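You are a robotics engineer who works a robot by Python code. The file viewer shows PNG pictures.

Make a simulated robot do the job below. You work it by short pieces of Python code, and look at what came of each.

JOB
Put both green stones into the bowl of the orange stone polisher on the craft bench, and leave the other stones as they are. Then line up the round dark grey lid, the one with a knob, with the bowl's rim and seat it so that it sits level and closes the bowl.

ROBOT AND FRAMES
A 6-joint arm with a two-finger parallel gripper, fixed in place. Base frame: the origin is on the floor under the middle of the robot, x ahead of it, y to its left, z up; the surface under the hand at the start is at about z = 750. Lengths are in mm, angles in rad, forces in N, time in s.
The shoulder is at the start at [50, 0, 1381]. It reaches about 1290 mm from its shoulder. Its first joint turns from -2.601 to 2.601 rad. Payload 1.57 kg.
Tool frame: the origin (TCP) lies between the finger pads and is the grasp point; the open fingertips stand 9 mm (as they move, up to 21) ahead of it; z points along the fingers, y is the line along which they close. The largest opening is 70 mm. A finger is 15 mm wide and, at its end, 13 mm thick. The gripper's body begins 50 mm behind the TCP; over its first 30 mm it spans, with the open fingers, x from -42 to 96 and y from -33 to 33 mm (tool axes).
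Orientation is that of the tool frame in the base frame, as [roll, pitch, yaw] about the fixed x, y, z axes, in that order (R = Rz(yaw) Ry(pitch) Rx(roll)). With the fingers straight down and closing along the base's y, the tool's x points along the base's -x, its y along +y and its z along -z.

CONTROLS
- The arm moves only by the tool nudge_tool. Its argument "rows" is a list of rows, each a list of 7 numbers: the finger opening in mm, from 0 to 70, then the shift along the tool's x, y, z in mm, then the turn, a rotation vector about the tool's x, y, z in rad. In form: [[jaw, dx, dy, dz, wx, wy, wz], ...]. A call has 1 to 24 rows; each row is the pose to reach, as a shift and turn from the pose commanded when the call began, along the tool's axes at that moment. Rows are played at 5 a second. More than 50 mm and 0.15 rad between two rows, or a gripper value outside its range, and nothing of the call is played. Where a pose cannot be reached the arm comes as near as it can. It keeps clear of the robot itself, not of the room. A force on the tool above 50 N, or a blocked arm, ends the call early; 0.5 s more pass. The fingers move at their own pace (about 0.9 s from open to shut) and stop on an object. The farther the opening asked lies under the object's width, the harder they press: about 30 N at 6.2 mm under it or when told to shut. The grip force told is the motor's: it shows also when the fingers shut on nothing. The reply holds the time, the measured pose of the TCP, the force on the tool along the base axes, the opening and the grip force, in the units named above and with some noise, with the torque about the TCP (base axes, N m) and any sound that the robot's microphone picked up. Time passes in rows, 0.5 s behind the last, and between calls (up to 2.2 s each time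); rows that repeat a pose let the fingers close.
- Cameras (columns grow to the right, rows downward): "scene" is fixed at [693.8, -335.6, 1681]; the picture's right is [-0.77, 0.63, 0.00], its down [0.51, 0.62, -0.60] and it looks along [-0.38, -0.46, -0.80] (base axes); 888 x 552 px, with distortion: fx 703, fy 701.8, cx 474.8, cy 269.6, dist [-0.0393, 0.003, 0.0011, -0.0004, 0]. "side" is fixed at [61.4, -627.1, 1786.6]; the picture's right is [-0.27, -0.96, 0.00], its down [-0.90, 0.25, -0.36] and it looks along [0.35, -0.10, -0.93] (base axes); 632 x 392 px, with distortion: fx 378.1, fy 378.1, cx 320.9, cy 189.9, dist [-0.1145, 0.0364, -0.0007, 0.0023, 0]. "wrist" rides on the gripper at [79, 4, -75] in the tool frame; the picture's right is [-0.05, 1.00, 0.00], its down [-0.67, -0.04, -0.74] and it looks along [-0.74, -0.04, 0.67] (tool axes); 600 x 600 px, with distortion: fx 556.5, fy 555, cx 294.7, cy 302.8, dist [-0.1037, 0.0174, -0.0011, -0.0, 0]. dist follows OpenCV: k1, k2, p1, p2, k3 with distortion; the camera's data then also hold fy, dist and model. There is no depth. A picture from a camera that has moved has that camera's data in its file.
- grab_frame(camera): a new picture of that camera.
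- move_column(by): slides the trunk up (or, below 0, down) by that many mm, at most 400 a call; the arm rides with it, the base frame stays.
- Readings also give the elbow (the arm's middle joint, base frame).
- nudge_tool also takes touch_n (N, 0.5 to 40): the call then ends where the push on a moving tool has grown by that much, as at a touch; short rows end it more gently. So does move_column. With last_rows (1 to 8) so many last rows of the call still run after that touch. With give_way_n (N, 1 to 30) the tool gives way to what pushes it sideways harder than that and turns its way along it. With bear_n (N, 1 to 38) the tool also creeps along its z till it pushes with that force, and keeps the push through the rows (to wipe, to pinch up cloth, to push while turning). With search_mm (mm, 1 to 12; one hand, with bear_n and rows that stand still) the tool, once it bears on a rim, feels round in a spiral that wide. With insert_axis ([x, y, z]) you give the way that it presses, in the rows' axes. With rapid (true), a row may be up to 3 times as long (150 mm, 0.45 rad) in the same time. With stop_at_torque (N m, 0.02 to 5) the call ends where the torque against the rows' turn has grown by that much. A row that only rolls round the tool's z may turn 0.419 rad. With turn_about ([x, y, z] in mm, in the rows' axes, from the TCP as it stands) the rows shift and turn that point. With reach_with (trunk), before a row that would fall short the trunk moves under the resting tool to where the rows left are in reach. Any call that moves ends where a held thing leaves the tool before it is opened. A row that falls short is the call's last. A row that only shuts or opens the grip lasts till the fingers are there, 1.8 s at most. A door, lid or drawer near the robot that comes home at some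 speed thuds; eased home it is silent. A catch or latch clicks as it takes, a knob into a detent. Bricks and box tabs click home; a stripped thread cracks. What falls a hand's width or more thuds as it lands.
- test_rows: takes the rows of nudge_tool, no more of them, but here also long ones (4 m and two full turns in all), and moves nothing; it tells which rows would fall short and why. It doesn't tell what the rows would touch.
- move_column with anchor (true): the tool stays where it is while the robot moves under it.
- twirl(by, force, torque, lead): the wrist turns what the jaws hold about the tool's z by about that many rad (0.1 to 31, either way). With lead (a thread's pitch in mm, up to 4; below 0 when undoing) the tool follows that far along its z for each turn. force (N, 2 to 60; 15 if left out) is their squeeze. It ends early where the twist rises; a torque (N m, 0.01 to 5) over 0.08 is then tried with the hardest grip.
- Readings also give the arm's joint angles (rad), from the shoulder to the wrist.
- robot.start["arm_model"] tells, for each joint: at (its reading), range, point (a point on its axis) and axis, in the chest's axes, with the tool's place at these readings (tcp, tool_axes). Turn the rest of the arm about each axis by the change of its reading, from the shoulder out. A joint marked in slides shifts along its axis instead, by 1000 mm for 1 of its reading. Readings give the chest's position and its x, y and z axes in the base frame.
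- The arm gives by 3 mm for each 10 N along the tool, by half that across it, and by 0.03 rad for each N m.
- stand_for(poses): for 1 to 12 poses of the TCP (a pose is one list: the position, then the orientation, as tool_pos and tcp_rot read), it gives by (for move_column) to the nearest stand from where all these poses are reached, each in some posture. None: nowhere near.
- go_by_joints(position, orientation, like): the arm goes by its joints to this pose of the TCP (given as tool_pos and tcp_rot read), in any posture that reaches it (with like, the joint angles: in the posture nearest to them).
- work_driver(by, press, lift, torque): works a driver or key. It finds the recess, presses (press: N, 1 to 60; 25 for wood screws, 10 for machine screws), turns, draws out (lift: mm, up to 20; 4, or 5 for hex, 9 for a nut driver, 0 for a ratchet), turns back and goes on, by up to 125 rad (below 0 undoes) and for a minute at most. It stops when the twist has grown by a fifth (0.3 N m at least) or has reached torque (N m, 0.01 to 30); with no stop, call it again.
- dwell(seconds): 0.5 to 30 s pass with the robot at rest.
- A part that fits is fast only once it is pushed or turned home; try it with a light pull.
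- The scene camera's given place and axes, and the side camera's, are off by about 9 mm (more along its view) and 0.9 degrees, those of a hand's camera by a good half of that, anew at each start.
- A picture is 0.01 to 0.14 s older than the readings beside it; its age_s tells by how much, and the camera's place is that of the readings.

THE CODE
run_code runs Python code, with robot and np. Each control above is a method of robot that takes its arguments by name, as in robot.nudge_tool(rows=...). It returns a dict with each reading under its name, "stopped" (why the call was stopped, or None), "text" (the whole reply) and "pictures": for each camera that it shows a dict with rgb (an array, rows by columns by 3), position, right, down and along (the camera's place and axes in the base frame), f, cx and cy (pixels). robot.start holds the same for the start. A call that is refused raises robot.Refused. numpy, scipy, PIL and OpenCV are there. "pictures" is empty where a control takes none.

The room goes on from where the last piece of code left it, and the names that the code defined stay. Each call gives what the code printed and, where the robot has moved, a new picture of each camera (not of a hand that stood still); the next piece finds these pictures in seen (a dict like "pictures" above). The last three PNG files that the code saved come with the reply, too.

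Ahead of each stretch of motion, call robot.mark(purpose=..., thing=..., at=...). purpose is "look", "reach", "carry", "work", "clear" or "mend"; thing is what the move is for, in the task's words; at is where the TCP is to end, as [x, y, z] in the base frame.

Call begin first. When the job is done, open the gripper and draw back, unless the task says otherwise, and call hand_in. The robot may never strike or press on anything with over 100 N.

Request:
begin()

```text
The code runs in /workdir/runs/start0.
time_s: 0.0
tool_pos: [385.9, -476.7, 1194.3]
tcp_rot: [-3.141, 0.001, -3.141]
contact_force: [0.1, 0.3, 1.2]
torque: [0.0, -0.04, 0.0]
grip_width: 69.5
grip_force: 0.1
joint angles: [0.96, 0.0, 0.061, 0.042, 0.0, -1.571, -0.96]
elbow: [325.7, -397.0, 1380.6]
trunk travel left (down, up): [-876.0, 94.0]
chest position: [-0.3, 0.3, 1381.4]
chest axes: [[1.0, -0.0002, 0.0], [0.0002, 1.0, 0.0], [0.0, 0.0, 1.0]]
at 0 s; pictures: scene, wrist, side
```

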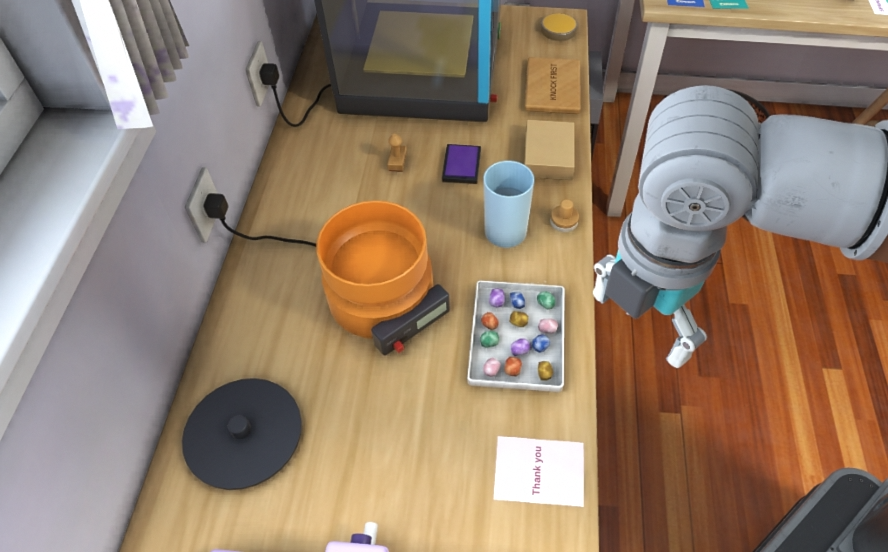

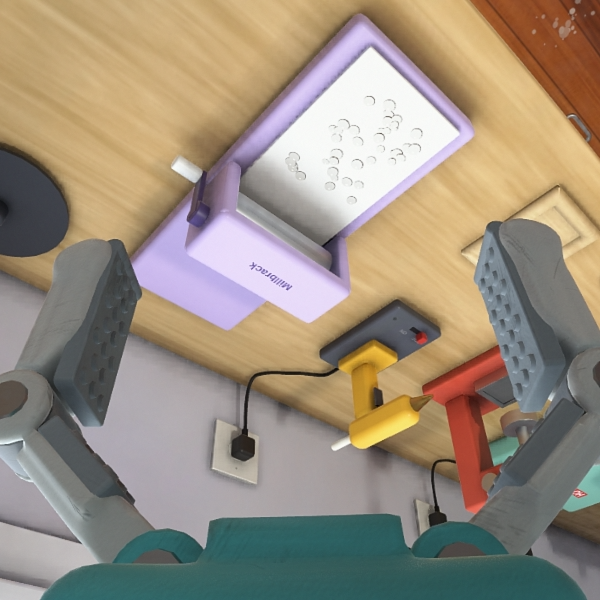

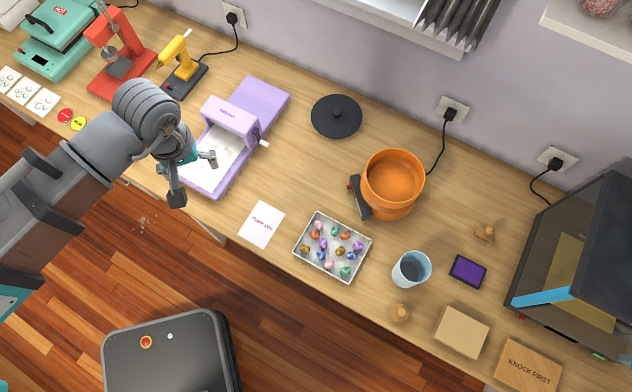

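```python
import numpy as np, cv2
from PIL import Image
s=robot.start
print({k:v for k,v in s.items() if k not in('pictures','text')})
for k,p in s['pictures'].items():
    print(k,{a:b for a,b in p.items() if a!='rgb'})
def crop(p,box,sc,name):
    im=Image.fromarray(np.asarray(p['rgb']).astype(np.uint8)).crop(box)
    im=im.resize((int(im.width*sc),int(im.height*sc)),Image.BICUBIC); im.save(name)
P0=s['pictures']
crop(P0['scene'],(440,260,600,410),6,'a.png')
crop(P0['side'],(280,195,390,295),9,'b.png')
crop(P0['scene'],(160,170,480,510),3,'c.png')
```

```text
{'stopped': None, 'time_s': 0.0, 'tool_pos': [385.9, -476.7, 1194.3], 'tcp_rot': [-3.141, 0.001, -3.141], 'contact_force': [0.1, 0.3, 1.2], 'torque': [0.0, -0.04, 0.0], 'grip_width': 69.5, 'grip_force': 0.1, 'joint angles': [0.96, 0.0, 0.061, 0.042, 0.0, -1.571, -0.96], 'elbow': [325.7, -397.0, 1380.6], 'trunk travel left (down, up)': [-876.0, 94.0], 'chest position': [-0.3, 0.3, 1381.4], 'chest axes': [[1.0, -0.0002, 0.0], [0.0002, 1.0, 0.0], [0.0, 0.0, 1.0]], 'arm_model': {'at': [0.95993, 0.0, 0.06109, 0.04171, -0.00017, -1.5708, -0.95976], 'range': [[-2.56563, 2.56563], [0.0, 0.0], [0.0, 0.31416], [0.0, 0.31416], [-2.86234, 2.86234], [-2.00713, 2.00713], [-3.00197, 3.00197]], 'point': [[50.0, 0.0, -109.8], [50.0, 0.0, 0.2], [291.5, -344.9, 0.2], [326.9, -395.5, 0.2], [326.9, -395.5, 0.2], [384.3, -477.4, 0.2], [384.3, -477.4, -64.8]], 'axis': [[0.0, 0.0, -1.0], [0.0, 0.0, 0.0], [0.5735, -0.8192, 0.0], [0.5735, -0.8192, 0.0], [0.5735, -0.8192, 0.0], [-0.8192, -0.5735, 0.0001], [-0.0001, -0.0001, -1.0]], 'slides': [False, False, True, True, False, False, False], 'tcp': [384.3, -477.5, -185.9], 'tool_axes': [[-1.0, 0.0002, 0.0001], [0.0002, 1.0, -0.0001], [-0.0001, -0.0001, -1.0]]}}
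scene {'position': array([ 693.8, -335.6, 1681. ]), 'right': array([-0.7747,  0.6324,  0.    ]), 'down': array([ 0.5077,  0.622 , -0.5961]), 'along': array([-0.3769, -0.4618, -0.8029]), 'f': 703.0, 'cx': 474.8, 'cy': 269.6, 'fy': 701.8, 'dist': array([-0.0393,  0.003 ,  0.0011, -0.0004,  0.    ]), 'model': 'radial', 'age_s': 0.069}
wrist {'position': array([ 305.4, -472.6, 1270.2]), 'right': array([ 5.330e-02,  9.986e-01, -3.000e-04]), 'down': array([ 0.6661, -0.0353,  0.7451]), 'along': array([ 0.744 , -0.0399, -0.667 ]), 'f': 556.5, 'cx': 294.7, 'cy': 302.8, 'fy': 555.0, 'dist': array([-0.1037,  0.0174, -0.0011, -0.    ,  0.    ]), 'model': 'radial', 'age_s': 0.043}
side {'position': array([  61.4, -627.1, 1786.6]), 'right': array([-0.2684, -0.9633,  0.    ]), 'down': array([-0.8977,  0.2501, -0.3628]), 'along': array([ 0.3495, -0.0974, -0.9319]), 'f': 378.1, 'cx': 320.9, 'cy': 189.9, 'fy': 378.1, 'dist': array([-0.1145,  0.0364, -0.0007,  0.0023,  0.    ]), 'model': 'radial', 'age_s': 0.073}
at 0 s; pictures: a.png, b.png, c.png
```

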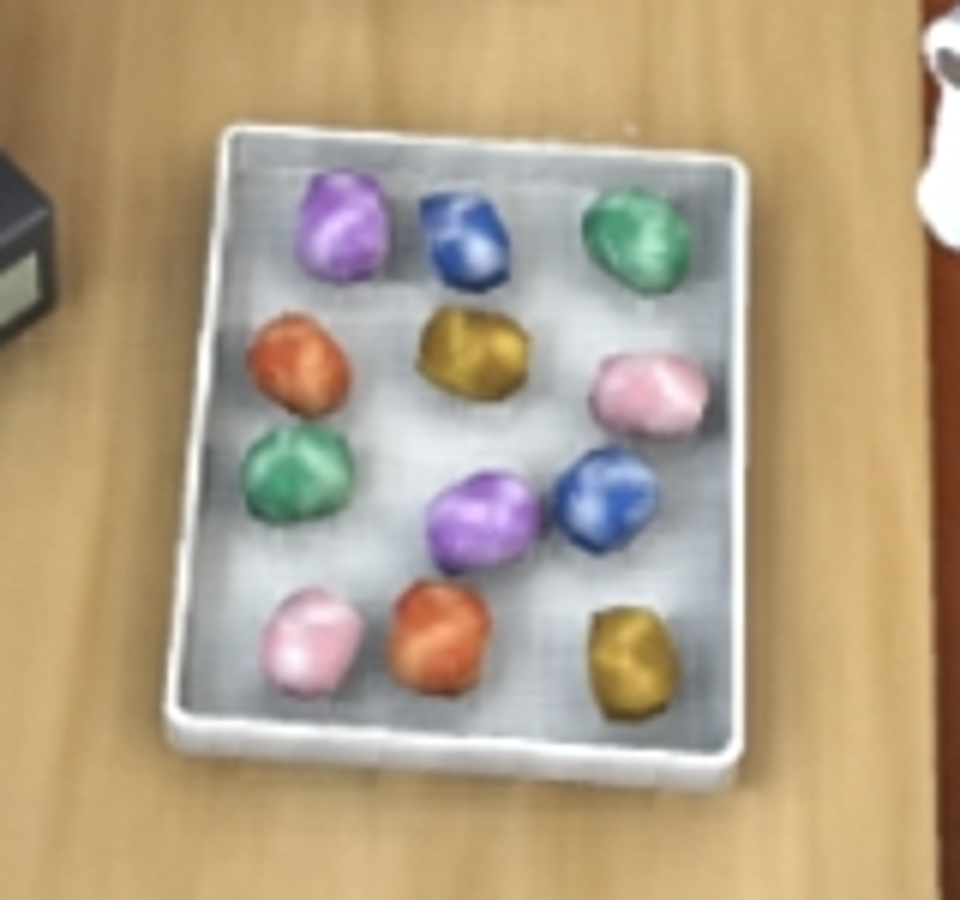

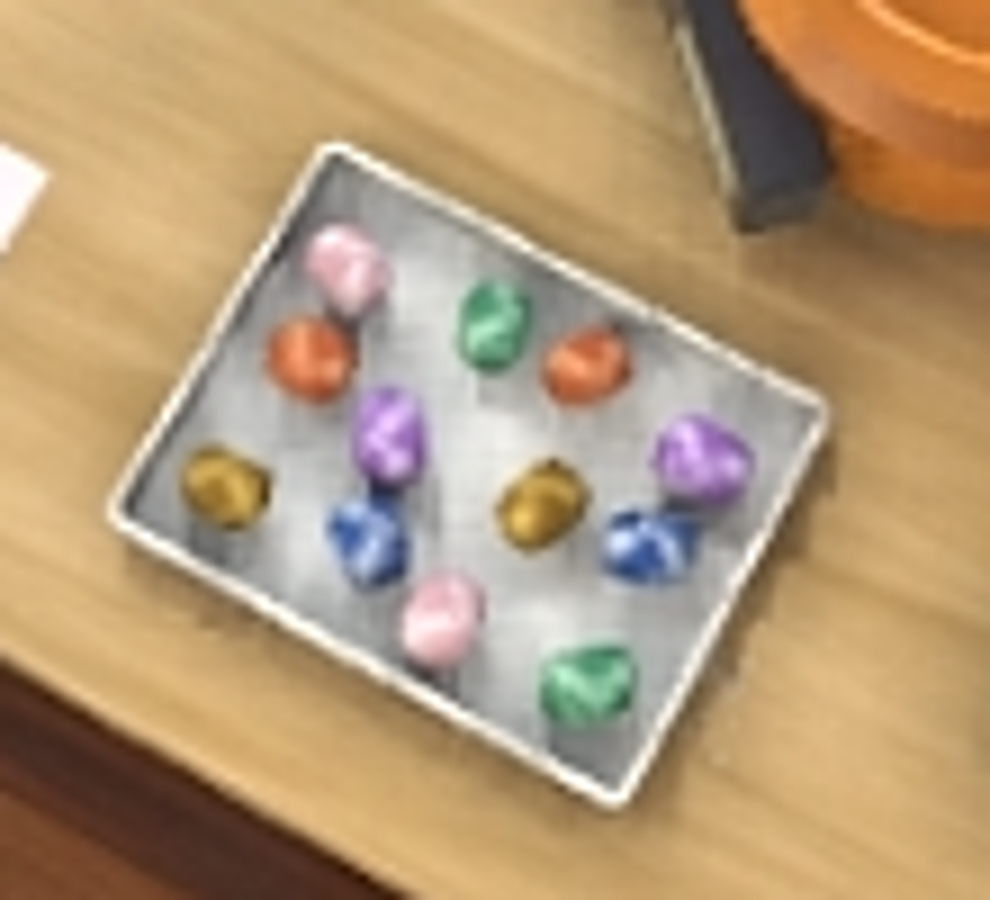

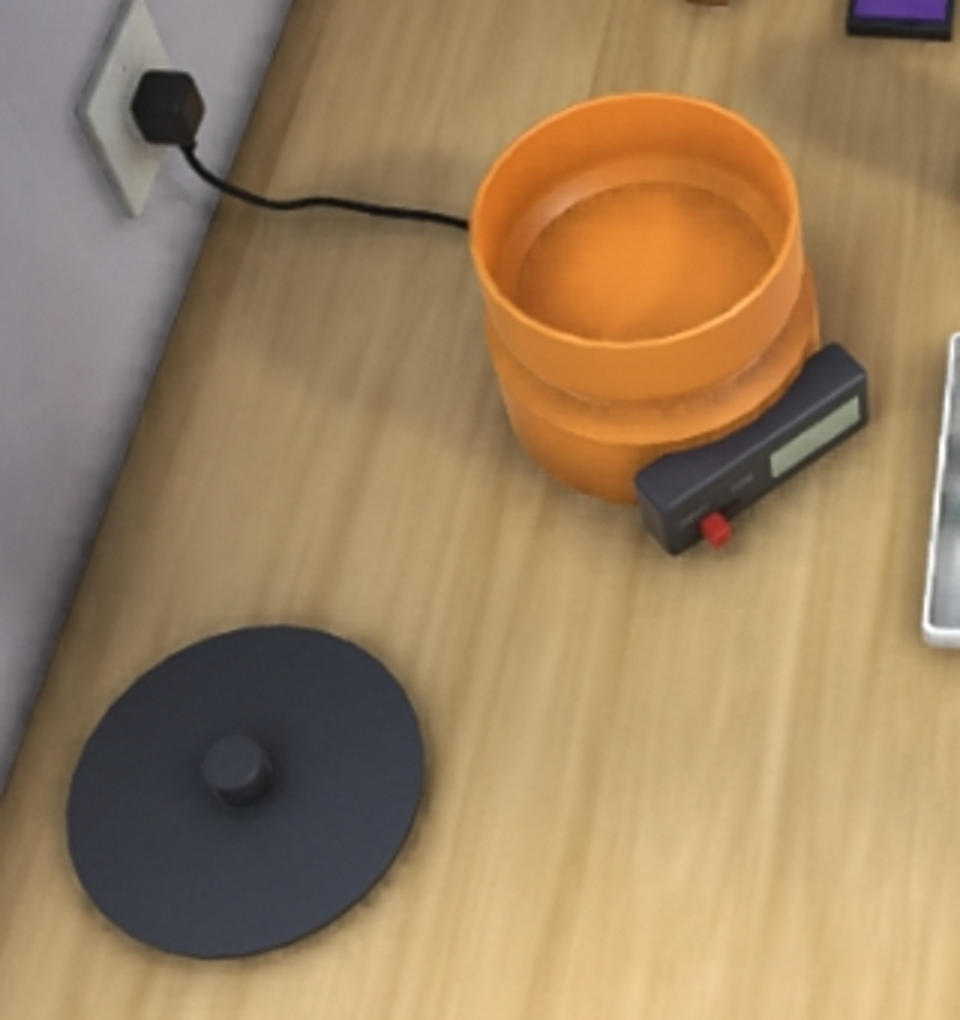

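```python
from scipy.spatial.transform import Rotation as Rot
from scipy.optimize import least_squares
np.set_printoptions(precision=2,suppress=True,linewidth=160)
def K(p): return np.array([[p['f'],0,p['cx']],[0,p.get('fy',p['f']),p['cy']],[0,0,1.]])
def Rc(p): return np.array([p['right'],p['down'],p['along']],float)
def ray(p,uv):
    n=cv2.undistortPoints(np.array([[uv]],float),K(p),np.array(p['dist'],float))[0,0]
    d=Rc(p).T@np.array([n[0],n[1],1]); return np.array(p['position'],float),d/np.linalg.norm(d)
def onz(p,uv,z):
    o,d=ray(p,uv); return o+d*(z-o[2])/d[2]
def proj(p,X):
    X=np.atleast_2d(np.array(X,float)); c=(X-np.array(p['position']))@Rc(p).T
    u,_=cv2.projectPoints(c,np.zeros(3),np.zeros(3),K(p),np.array(p['dist'],float)); return u[:,0]
def tri(obs):
    A=np.zeros((3,3));b=np.zeros(3);rs=[ray(p,uv) for p,uv in obs]
    for o,d in rs:
        M=np.eye(3)-np.outer(d,d);A+=M;b+=M@o
    X=np.linalg.solve(A,b)
    return X,[round(float(np.linalg.norm(np.cross(X-o,d))),1) for o,d in rs]
sc,sd=P0['scene'],P0['side']
A=lambda x,y:(440+x/6-.5,260+y/6-.5)
B=lambda x,y:(280+x/9-.5,195+y/9-.5)
pairs={'g1':(A(638,240),B(588,685)),'g2':(A(297,473),B(494,325)),
'c1':(A(228,128),B(828,408)),'c2':(A(745,160),B(620,803)),'c3':(A(738,755),B(112,515)),'c4':(A(172,715),B(330,145)),
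'pu':(A(343,226),B(702,460)),'ye':(A(633,662),B(225,487)),'pk':(A(312,640),B(345,268)),
'knob':((160+235/3-.5,170+765/3-.5),(337,111))}
for k,(a,b) in pairs.items(): print(k,*tri([(sc,a),(sd,b)]))
crop(sd,(295,80,445,230),6,'a.png')
print(robot.test_rows(rows=[[70,0,0,100,0,0,0]])['text'])
print(robot.test_rows(rows=[[70,0,0,20,0,0,0]])['text'])
print(robot.test_rows(rows=[[70,100,-100,0,0,0,0]])['text'])
```

```text
g1 [ 207.65 -741.4   758.27] [8.4, 8.4]
g2 [ 323.07 -744.92  756.67] [7.5, 7.5]
c1 [ 269.38 -837.27  759.51] [8.1, 8.1]
c2 [ 170.76 -739.94  763.54] [8.4, 8.4]
c3 [ 294.28 -614.59  763.66] [6.6, 6.6]
c4 [ 392.38 -710.4   760.51] [6.9, 6.9]
pu [ 264.71 -795.07  756.69] [8.0, 8.0]
ye [ 294.76 -650.45  759.33] [7.1, 7.1]
pk [ 352.31 -704.58  760.02] [7.3, 7.3]
knob [ 690.51 -857.57  767.61] [3.6, 3.6]
would fall short: row 1 (row 1: the arm can't take that pose from this posture; short by 99.0 mm and 0.0 rad; the last pose is in reach with the trunk moved by -100.0 mm; with reach_with the robot looks for a place from which the rows are in reach)
would fall short: row 1 (row 1: the arm can't take that pose from this posture; short by 20.0 mm and 0.0 rad; no clear posture reaches the last pose from here; with reach_with the robot looks for a place from which the rows are in reach)
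every row is in reach
at 0 s; pictures: scene, wrist, side, a.png
```

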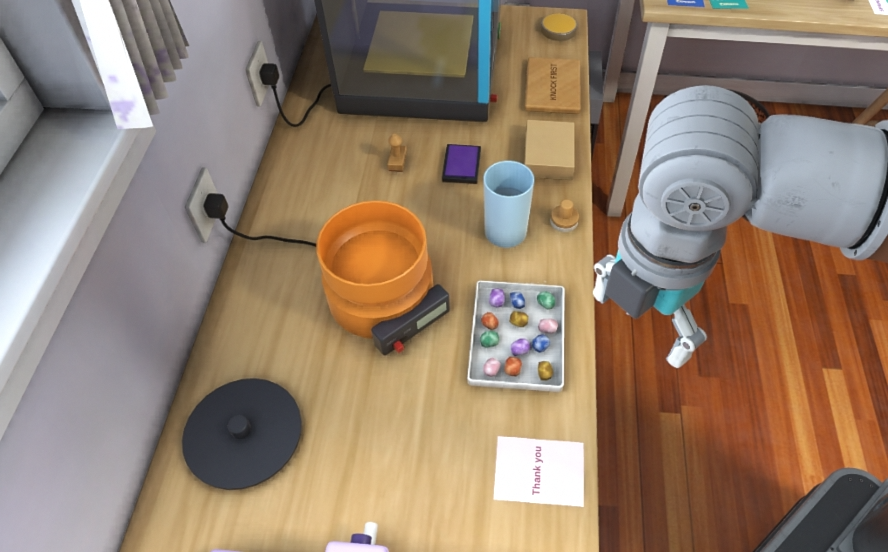

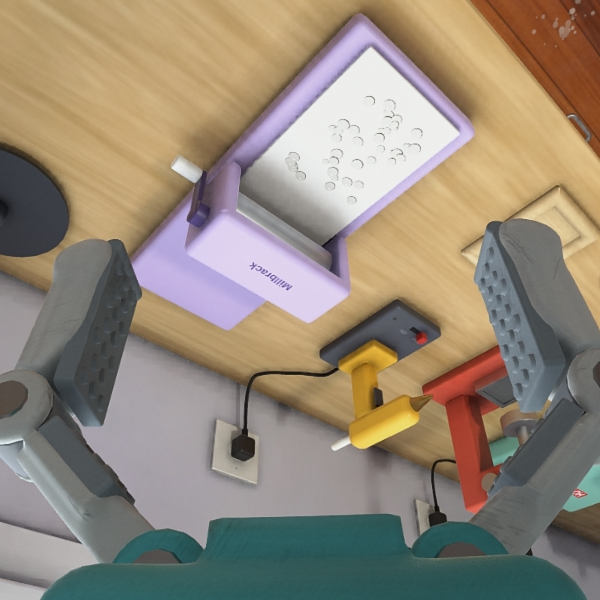

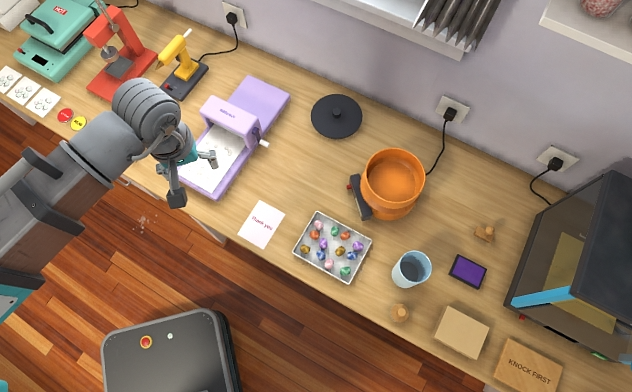

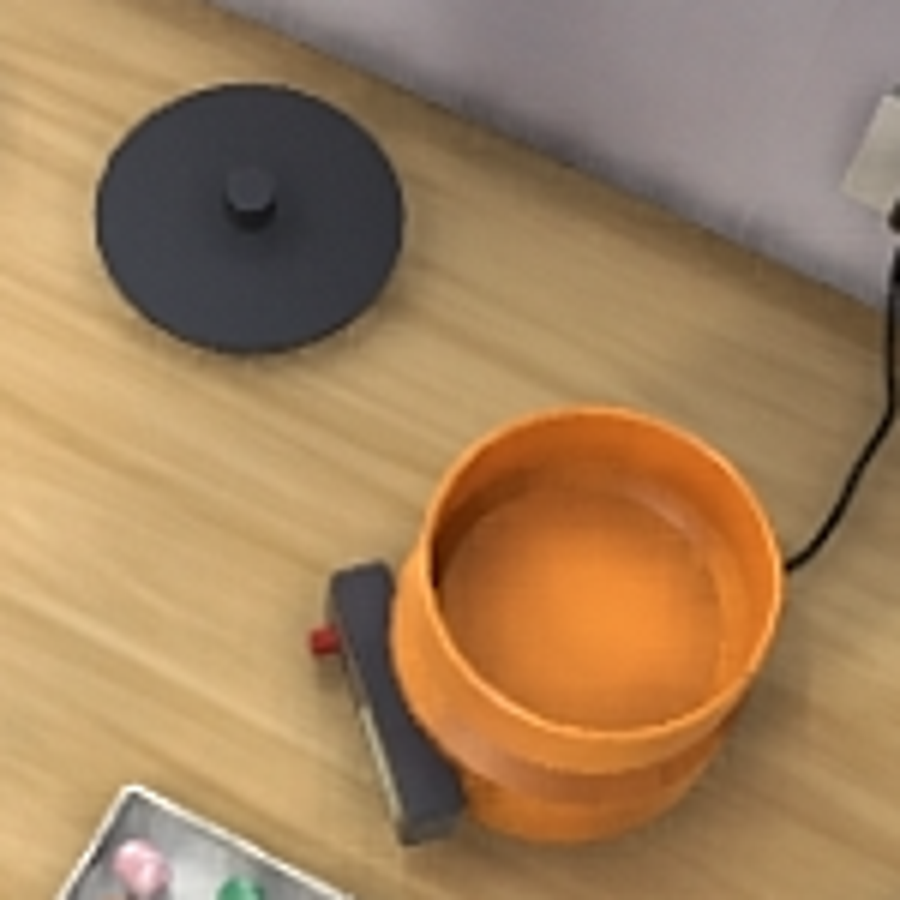

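```python
def avg(cam,n=6):
    ps=[robot.grab_frame(camera=cam)['pictures'][cam] for _ in range(n)]
    p=dict(ps[-1]); p['rgb']=np.mean([np.asarray(q['rgb'],float) for q in ps],0)
    for k in('position','right','down','along'): p[k]=np.mean([q[k] for q in ps],0)
    return p
r=robot.grab_frame(camera='scene'); print(r['text'])
def ortho(p,c,z,half,ppm,name=None,grid=20):
    n=int(2*half*ppm); g=(np.arange(n)+.5)/ppm-half
    X,Y=np.meshgrid(c[0]+g,c[1]-g)
    u=proj(p,np.stack([X.ravel(),Y.ravel(),np.full(X.size,z)],1)).reshape(n,n,2).astype(np.float32)
    im=cv2.remap(np.asarray(p['rgb']).astype(np.uint8),u[...,0],u[...,1],cv2.INTER_CUBIC)
    if grid:
        ov=im.copy()
        for x in np.arange(np.ceil((c[0]-half)/grid)*grid,c[0]+half,grid):
            px=int((x-c[0]+half)*ppm); cv2.line(ov,(px,0),(px,n),(0,255,255),1); cv2.putText(im,str(int(x)),(px+2,12),0,.4,(255,0,0),1);cv2.putText(ov,str(int(x)),(px+2,12),0,.4,(255,0,0),1)
        for y in np.arange(np.ceil((c[1]-half)/grid)*grid,c[1]+half,grid):
            py=int((c[1]+half-y)*ppm); cv2.line(ov,(0,py),(n,py),(0,255,255),1); cv2.putText(im,str(int(y)),(2,py-2),0,.4,(255,0,0),1);cv2.putText(ov,str(int(y)),(2,py-2),0,.4,(255,0,0),1)
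        im=cv2.addWeighted(im,.7,ov,.3,0)
    if name: Image.fromarray(im).save(name)
    return im
ortho(sc,(280,-730),758,130,3.6,'a.png')
ortho(sd,(280,-730),758,130,3.6,'b.png')
C=lambda x,y:(160+x/3-.5,170+y/3-.5)
D=lambda x,y:(295+x/6-.5,80+y/6-.5)
rim_sc=[C(*q) for q in[(473,230),(500,166),(570,112),(645,94),(720,106),(780,155),(798,215),(770,280),(700,328),(620,343),(540,327),(490,282)]]
rim_sd=[D(*q) for q in[(426,545),(455,468),(520,420),(590,408),(680,430),(755,500),(781,590),(752,672),(690,722),(615,738),(520,710),(450,640)]]
def circ(pts):
    pts=np.array(pts)[:,:2];Aa=np.c_[2*pts,np.ones(len(pts))];s=np.linalg.lstsq(Aa,(pts**2).sum(1),rcond=None)[0]
    r=np.sqrt(s[2]+s[0]**2+s[1]**2);return s[:2],round(r,1),round(np.std(np.linalg.norm(pts-s[:2],axis=1)),2)
for z in(840,860,870,880,890,900):
    print(z,circ([onz(sc,u,z) for u in rim_sc]),circ([onz(sd,u,z) for u in rim_sd]))
print('cup',tri([(sc,(509,178)),(sd,(415,267))]))
print('card',[tri([(sc,a),(sd,b)]) for a,b in[((498,437),(285,214)),((583,442),(263,249)),((583,505),(237,236)),((495,499),(260,201))]])
```

```text
taken
840 (array([ 386.71, -962.52]), np.float64(82.3), np.float64(0.74)) (array([ 406.83, -934.34]), np.float64(81.8), np.float64(0.65))
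860 (array([ 394.01, -947.61]), np.float64(80.3), np.float64(0.73)) (array([ 399.53, -927.85]), np.float64(80.0), np.float64(0.63))
870 (array([ 397.66, -940.15]), np.float64(79.3), np.float64(0.72)) (array([ 395.88, -924.6 ]), np.float64(79.2), np.float64(0.63))
880 (array([ 401.32, -932.7 ]), np.float64(78.4), np.float64(0.71)) (array([ 392.23, -921.36]), np.float64(78.3), np.float64(0.62))
890 (array([ 404.97, -925.25]), np.float64(77.4), np.float64(0.7)) (array([ 388.58, -918.11]), np.float64(77.5), np.float64(0.61))
900 (array([ 408.62, -917.79]), np.float64(76.4), np.float64(0.69)) (array([ 384.93, -914.86]), np.float64(76.6), np.float64(0.61))
cup (array([ 154.18, -897.61,  871.58]), [9.5, 9.5])
card [(array([ 411.92, -620.89,  741.32]), [5.7, 5.7]), (array([ 326.26, -537.43,  747.95]), [6.0, 6.0]), (array([ 385.23, -473.85,  739.97]), [7.3, 7.3]), (array([ 471.73, -557.91,  736.9 ]), [4.6, 4.6])]
at 0 s; pictures: a.png, b.png
```

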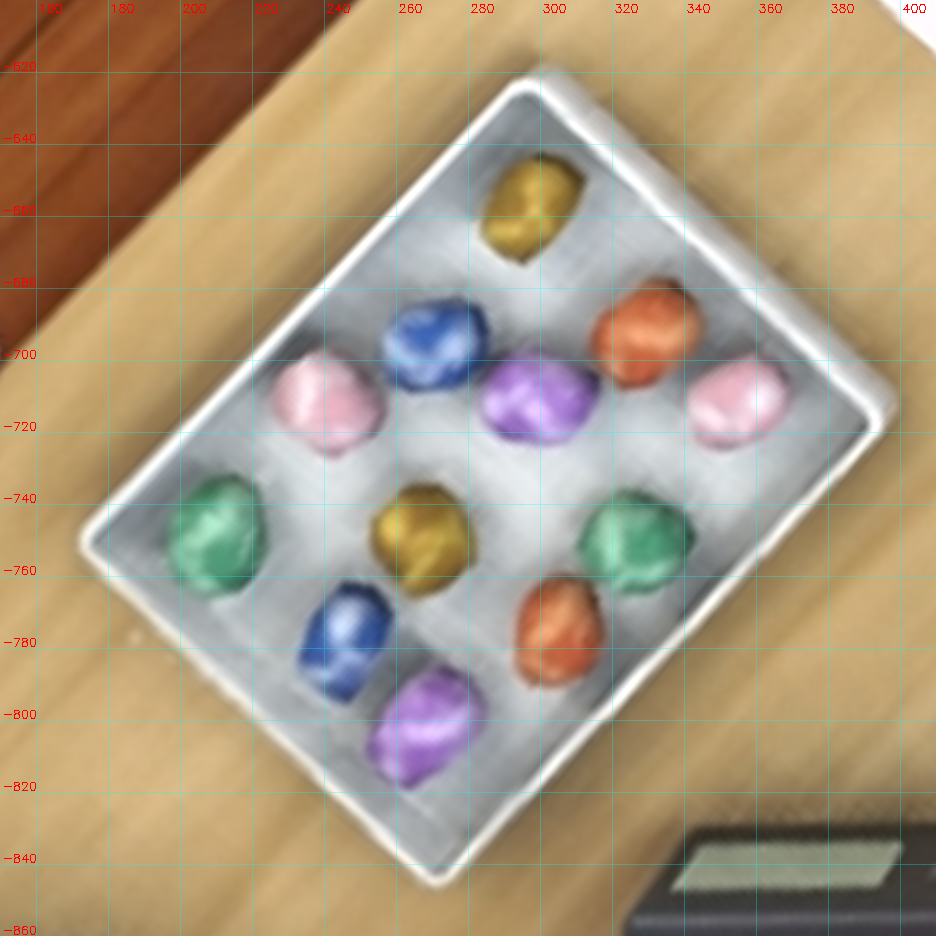

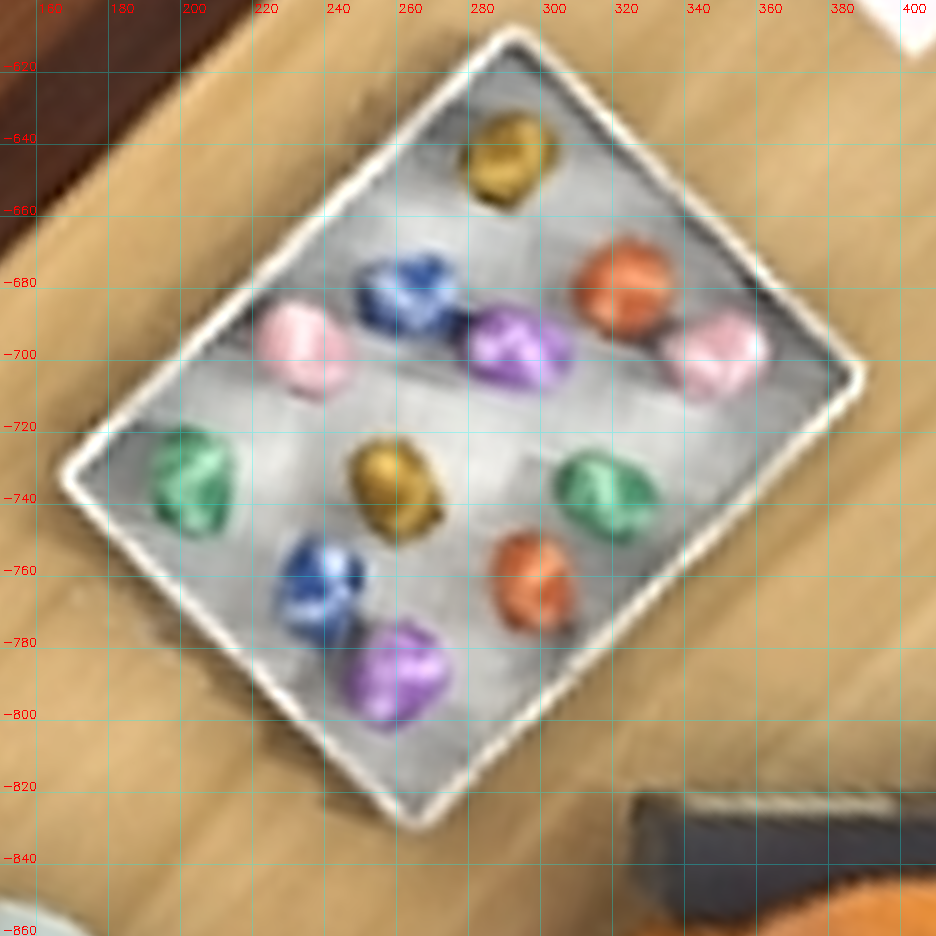

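```python
for i in range(4):
    r=robot.grab_frame(camera='wrist'); p=r['pictures']['wrist']; print(p['position'],p['right']*100,p['along']*100,[k for k in r if k!='pictures'])
V0={c:avg(c) for c in('scene','side','wrist')}
crop(V0['scene'],(0,0,888,552),1.8,'a.png')
crop(V0['side'],(0,0,632,392),2.5,'b.png')
crop(V0['wrist'],(0,0,600,600),2,'c.png')
print(robot.stand_for(poses=[[208,-741,775,np.pi,0,np.pi/2]])['text'])
print(robot.stand_for(poses=[[690,-858,775,np.pi,0,np.pi*.75]])['text'])
```

```text
[ 305.4 -472.6 1270.2] [ 5.33 99.86 -0.03] [ 74.4   -3.99 -66.7 ] ['stopped', 'text', 'taken']
[ 305.4 -472.6 1270.2] [ 5.33 99.86 -0.03] [ 74.4   -3.99 -66.7 ] ['stopped', 'text', 'taken']
[ 305.4 -472.6 1270.2] [ 5.33 99.86 -0.03] [ 74.4   -3.99 -66.7 ] ['stopped', 'text', 'taken']
[ 305.4 -472.6 1270.2] [ 5.33 99.86 -0.03] [ 74.4   -3.99 -66.7 ] ['stopped', 'text', 'taken']
by: None
by: None
at 0 s; pictures: scene, wrist, side, a.png, b.png, c.png
```

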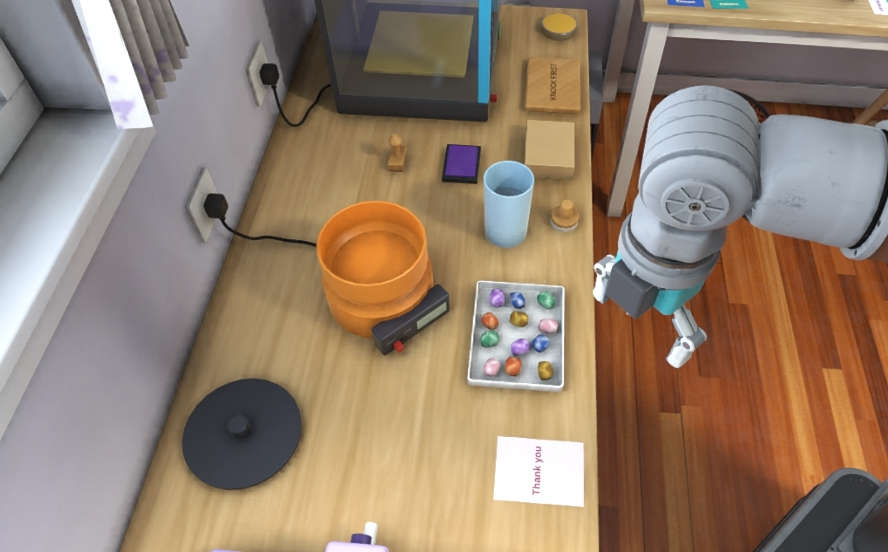

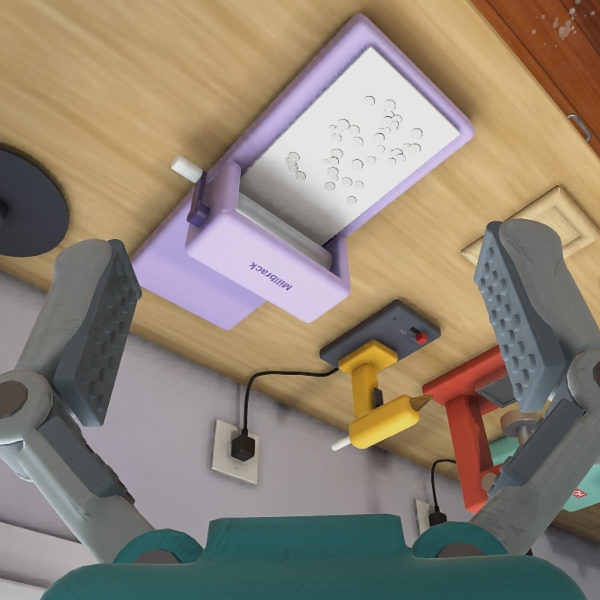

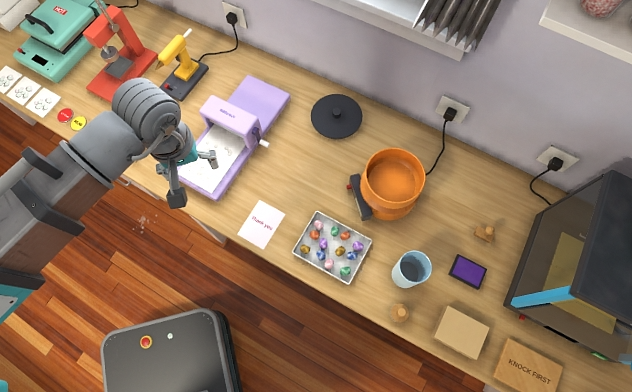

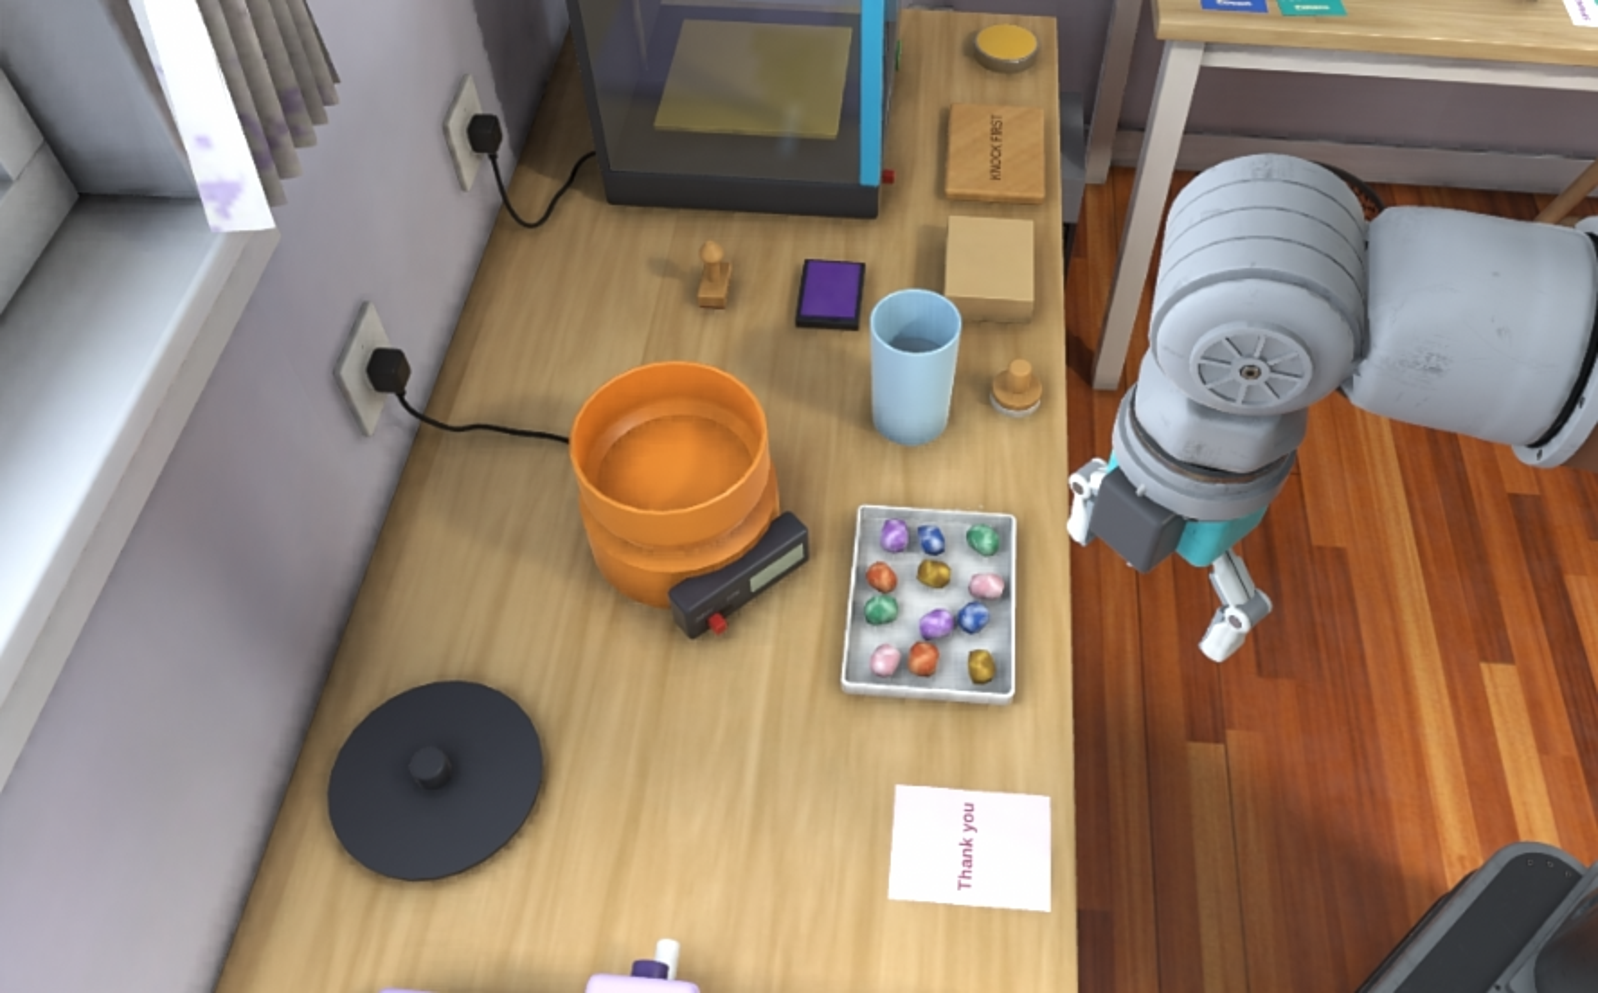

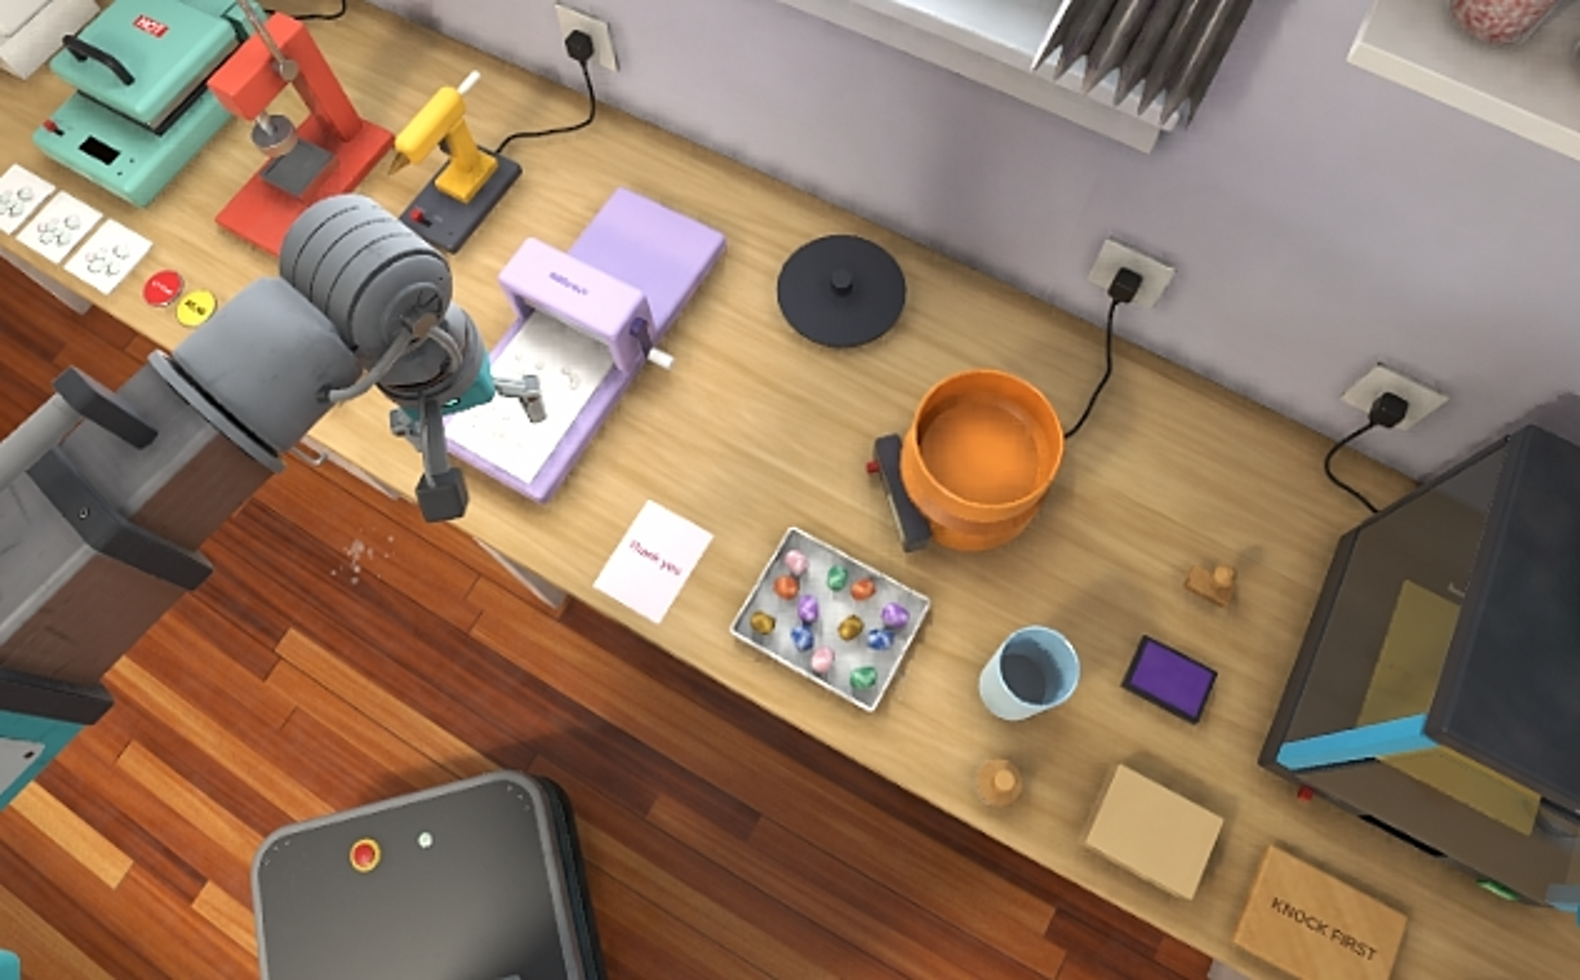

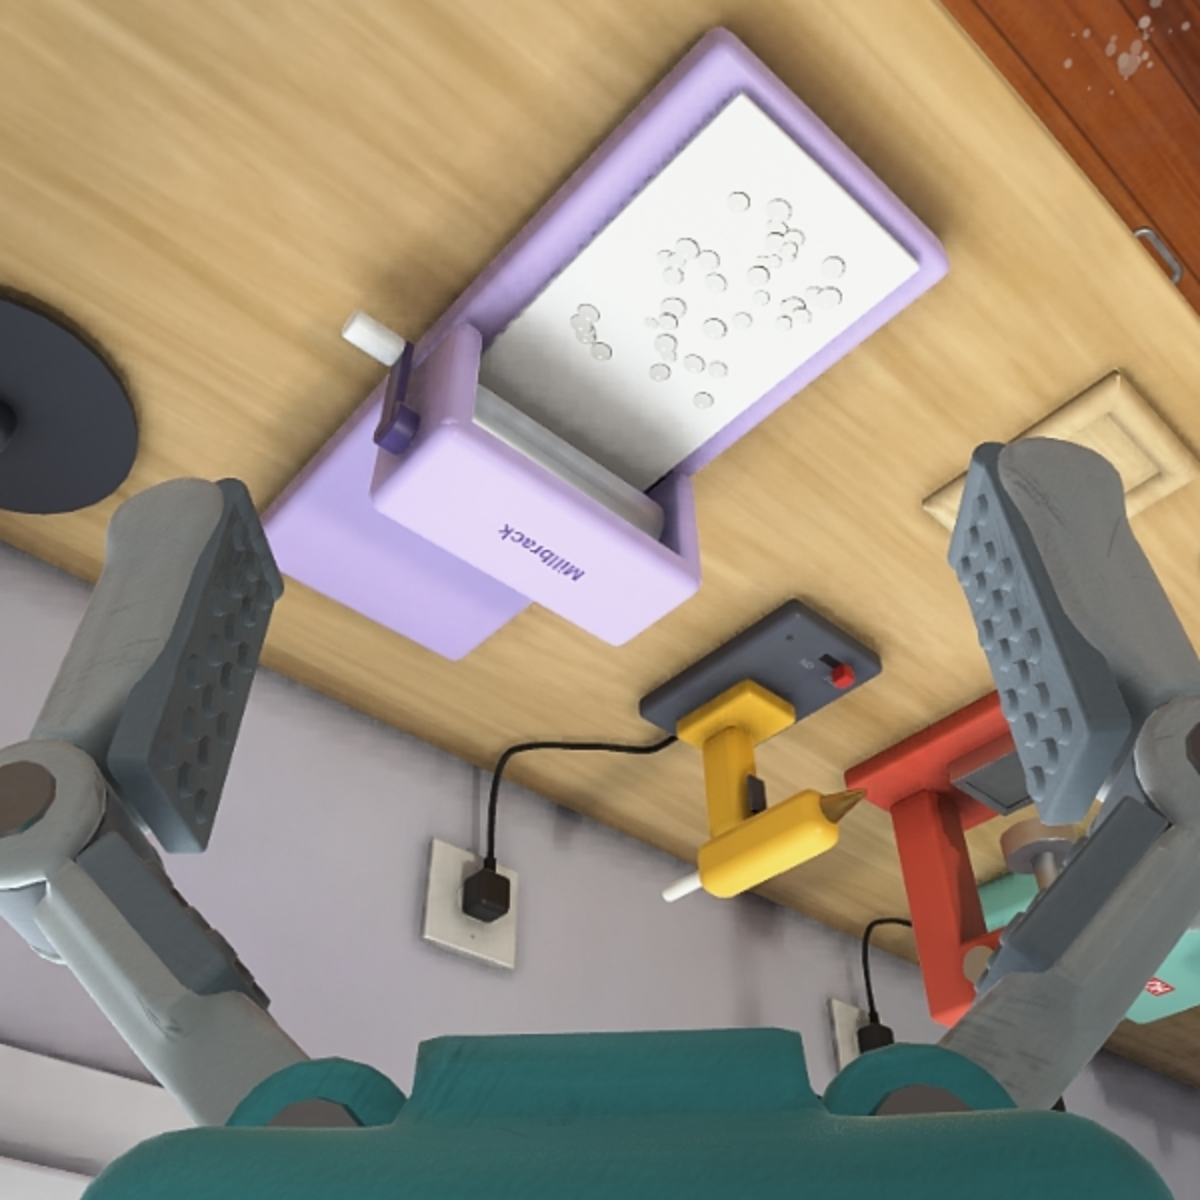

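```python
E=lambda x,y:(x/1.8-.5,y/1.8-.5); F=lambda x,y:(x/2.5-.5,y/2.5-.5)
print('back edge',[onz(sc,E(*q),745) for q in[(217,990),(330,655),(430,400)]],[onz(sd,F(*q),745) for q in[(700,152),(940,262),(1280,415)]])
print('front edge',[onz(sc,E(*q),745) for q in[(1077,990),(1065,350)]])
print('sill corner',tri([(sc,E(277,232)),(sd,F(1160,128))]))
print('plug',tri([(sc,E(388,370)),(sd,F(1125,285))]))
# commanded pose bookkeeping: heading = direction of tool x in the base plane
cmd=dict(p=np.array([384.3,-477.2,1195.3]),h=np.pi,jaw=70.)
def Rtool(h): return np.array([[np.cos(h),np.sin(h),0],[np.sin(h),-np.cos(h),0],[0,0,-1.]])
def row(xy,h,jaw,dz=0):
    d=Rtool(cmd['h']).T@np.array([xy[0]-cmd['p'][0],xy[1]-cmd['p'][1],dz])
    return [float(jaw),float(d[0]),float(d[1]),float(d[2]),0.,0.,float(-(h-cmd['h']))]
for nm,xy,h in[('g1',(208,-741),np.pi/2),('g2',(323,-745),np.pi),('bowl',(396,-930),np.pi*.6),('lid',(690,-858),np.pi*.7),('lid+',(705,-875),np.pi*.7)]:
    print(nm,robot.test_rows(rows=[row(xy,h,40)])['text'])
```

```text
back edge [array([ 895.63, -814.47,  745.  ]), array([  709.92, -1016.83,   745.  ]), array([  509.43, -1217.72,   745.  ])] [array([ 955.46, -726.68,  745.  ]), array([ 693.29, -988.17,  745.  ]), array([  371.23, -1329.01,   745.  ])]
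front edge [array([ 415.63, -426.06,  745.  ]), array([ -16.29, -873.15,  745.  ])]
sill corner (array([  585.12, -1131.7 ,  1070.09]), [4.7, 4.7])
plug (array([  542.34, -1153.25,   861.69]), [7.0, 7.0])
g1 every row is in reach
g2 every row is in reach
bowl every row is in reach
lid every row is in reach
lid+ every row is in reach
at 0 s; pictures: scene, wrist, side
```

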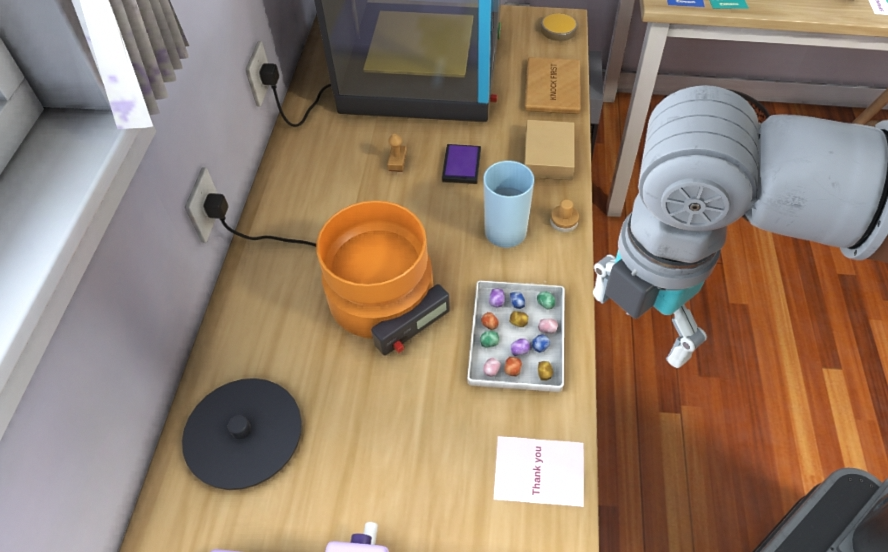

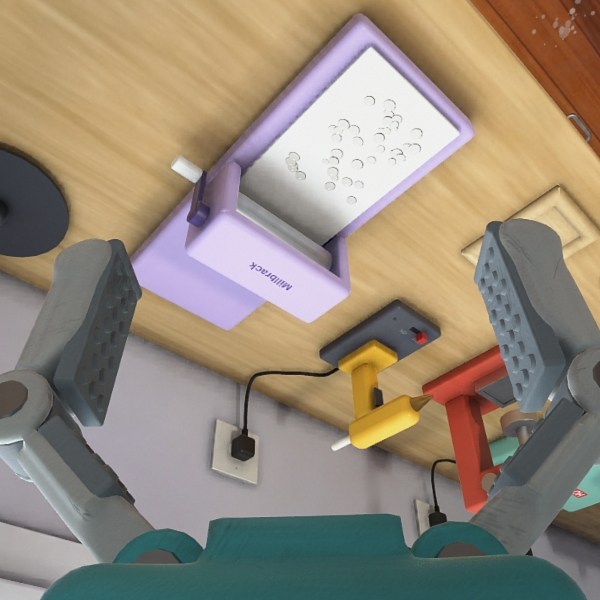

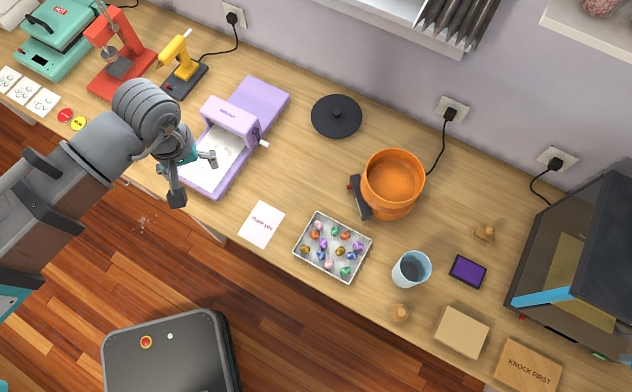

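```python
LOG=[]
def show(r):
    LOG.append(r)
    print({k:r.get(k) for k in('stopped','time_s','tool_pos','tcp_rot','contact_force','torque','grip_width','grip_force','joint angles','chest position')})
    t=r['text']; 
    ex=[l for l in t.split('\n') if l.split(':')[0] not in('time_s','tool_pos','tcp_rot','contact_force','torque','grip_width','grip_force','joint angles','chest position','chest axes','elbow','trunk travel left (down, up)')]
    if ex: print('  ',ex)
    print('   cmd',cmd)
def go(xy,h=None,jaw=None,step=40,astep=.14,**kw):
    h=cmd['h'] if h is None else h; jaw=cmd['jaw'] if jaw is None else jaw
    p0=cmd['p'][:2].copy(); xy=np.array(xy,float); d=np.linalg.norm(xy-p0); a=abs(h-cmd['h'])
    for n in range(1,25):
        w=np.minimum(np.minimum(np.arange(1,n+1),np.arange(n,0,-1))/2.5,1); w=w/w.sum()
        if w.max()*d<=step and w.max()*a<=astep: break
    s=np.cumsum(w)
    rows=[row(p0+(xy-p0)*t,cmd['h']+(h-cmd['h'])*t,jaw) for t in s]
    r=robot.nudge_tool(rows=rows,**kw)
    cmd['p'][:2]=xy; cmd['h']=h; cmd['jaw']=jaw; show(r); return r
def col(z,**kw):
    r=robot.move_column(by=float(z-cmd['p'][2]),**kw); cmd['p'][2]=z; show(r); return r
robot.mark(purpose='reach',thing='first green stone',at=[208,-741,772])
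go((208,-741),np.pi/2,33)
col(880)
V1={c:avg(c) for c in('scene','side','wrist')}
```

```text
{'stopped': None, 'time_s': 3.0, 'tool_pos': [208.3, -741.9, 1194.0], 'tcp_rot': [3.135, 0.0, 1.569], 'contact_force': [0.4, 0.4, -0.3], 'torque': [0.02, 0.0, -0.04], 'grip_width': 32.9, 'grip_force': 0.1, 'joint angles': [1.36, 0.0, 0.148, 0.131, 0.005, -1.569, 0.213], 'chest position': [-0.3, 0.2, 1381.4]}
   ["joints allow a turn about the tool's z of: [2.793, -3.142]"]
   cmd {'p': array([ 208. , -741. , 1195.3]), 'h': 1.5707963267948966, 'jaw': 33}
{'stopped': None, 'time_s': 6.9, 'tool_pos': [209.3, -742.4, 879.7], 'tcp_rot': [3.137, 0.002, 1.571], 'contact_force': [0.7, 0.4, -0.4], 'torque': [-0.01, -0.02, 0.01], 'grip_width': 32.9, 'grip_force': 0.0, 'joint angles': [1.361, 0.0, 0.148, 0.131, 0.003, -1.569, 0.209], 'chest position': [0.6, -0.9, 1065.1]}
   cmd {'p': array([ 208., -741.,  880.]), 'h': 1.5707963267948966, 'jaw': 33}
at 7 s; pictures: scene, wrist, side
```

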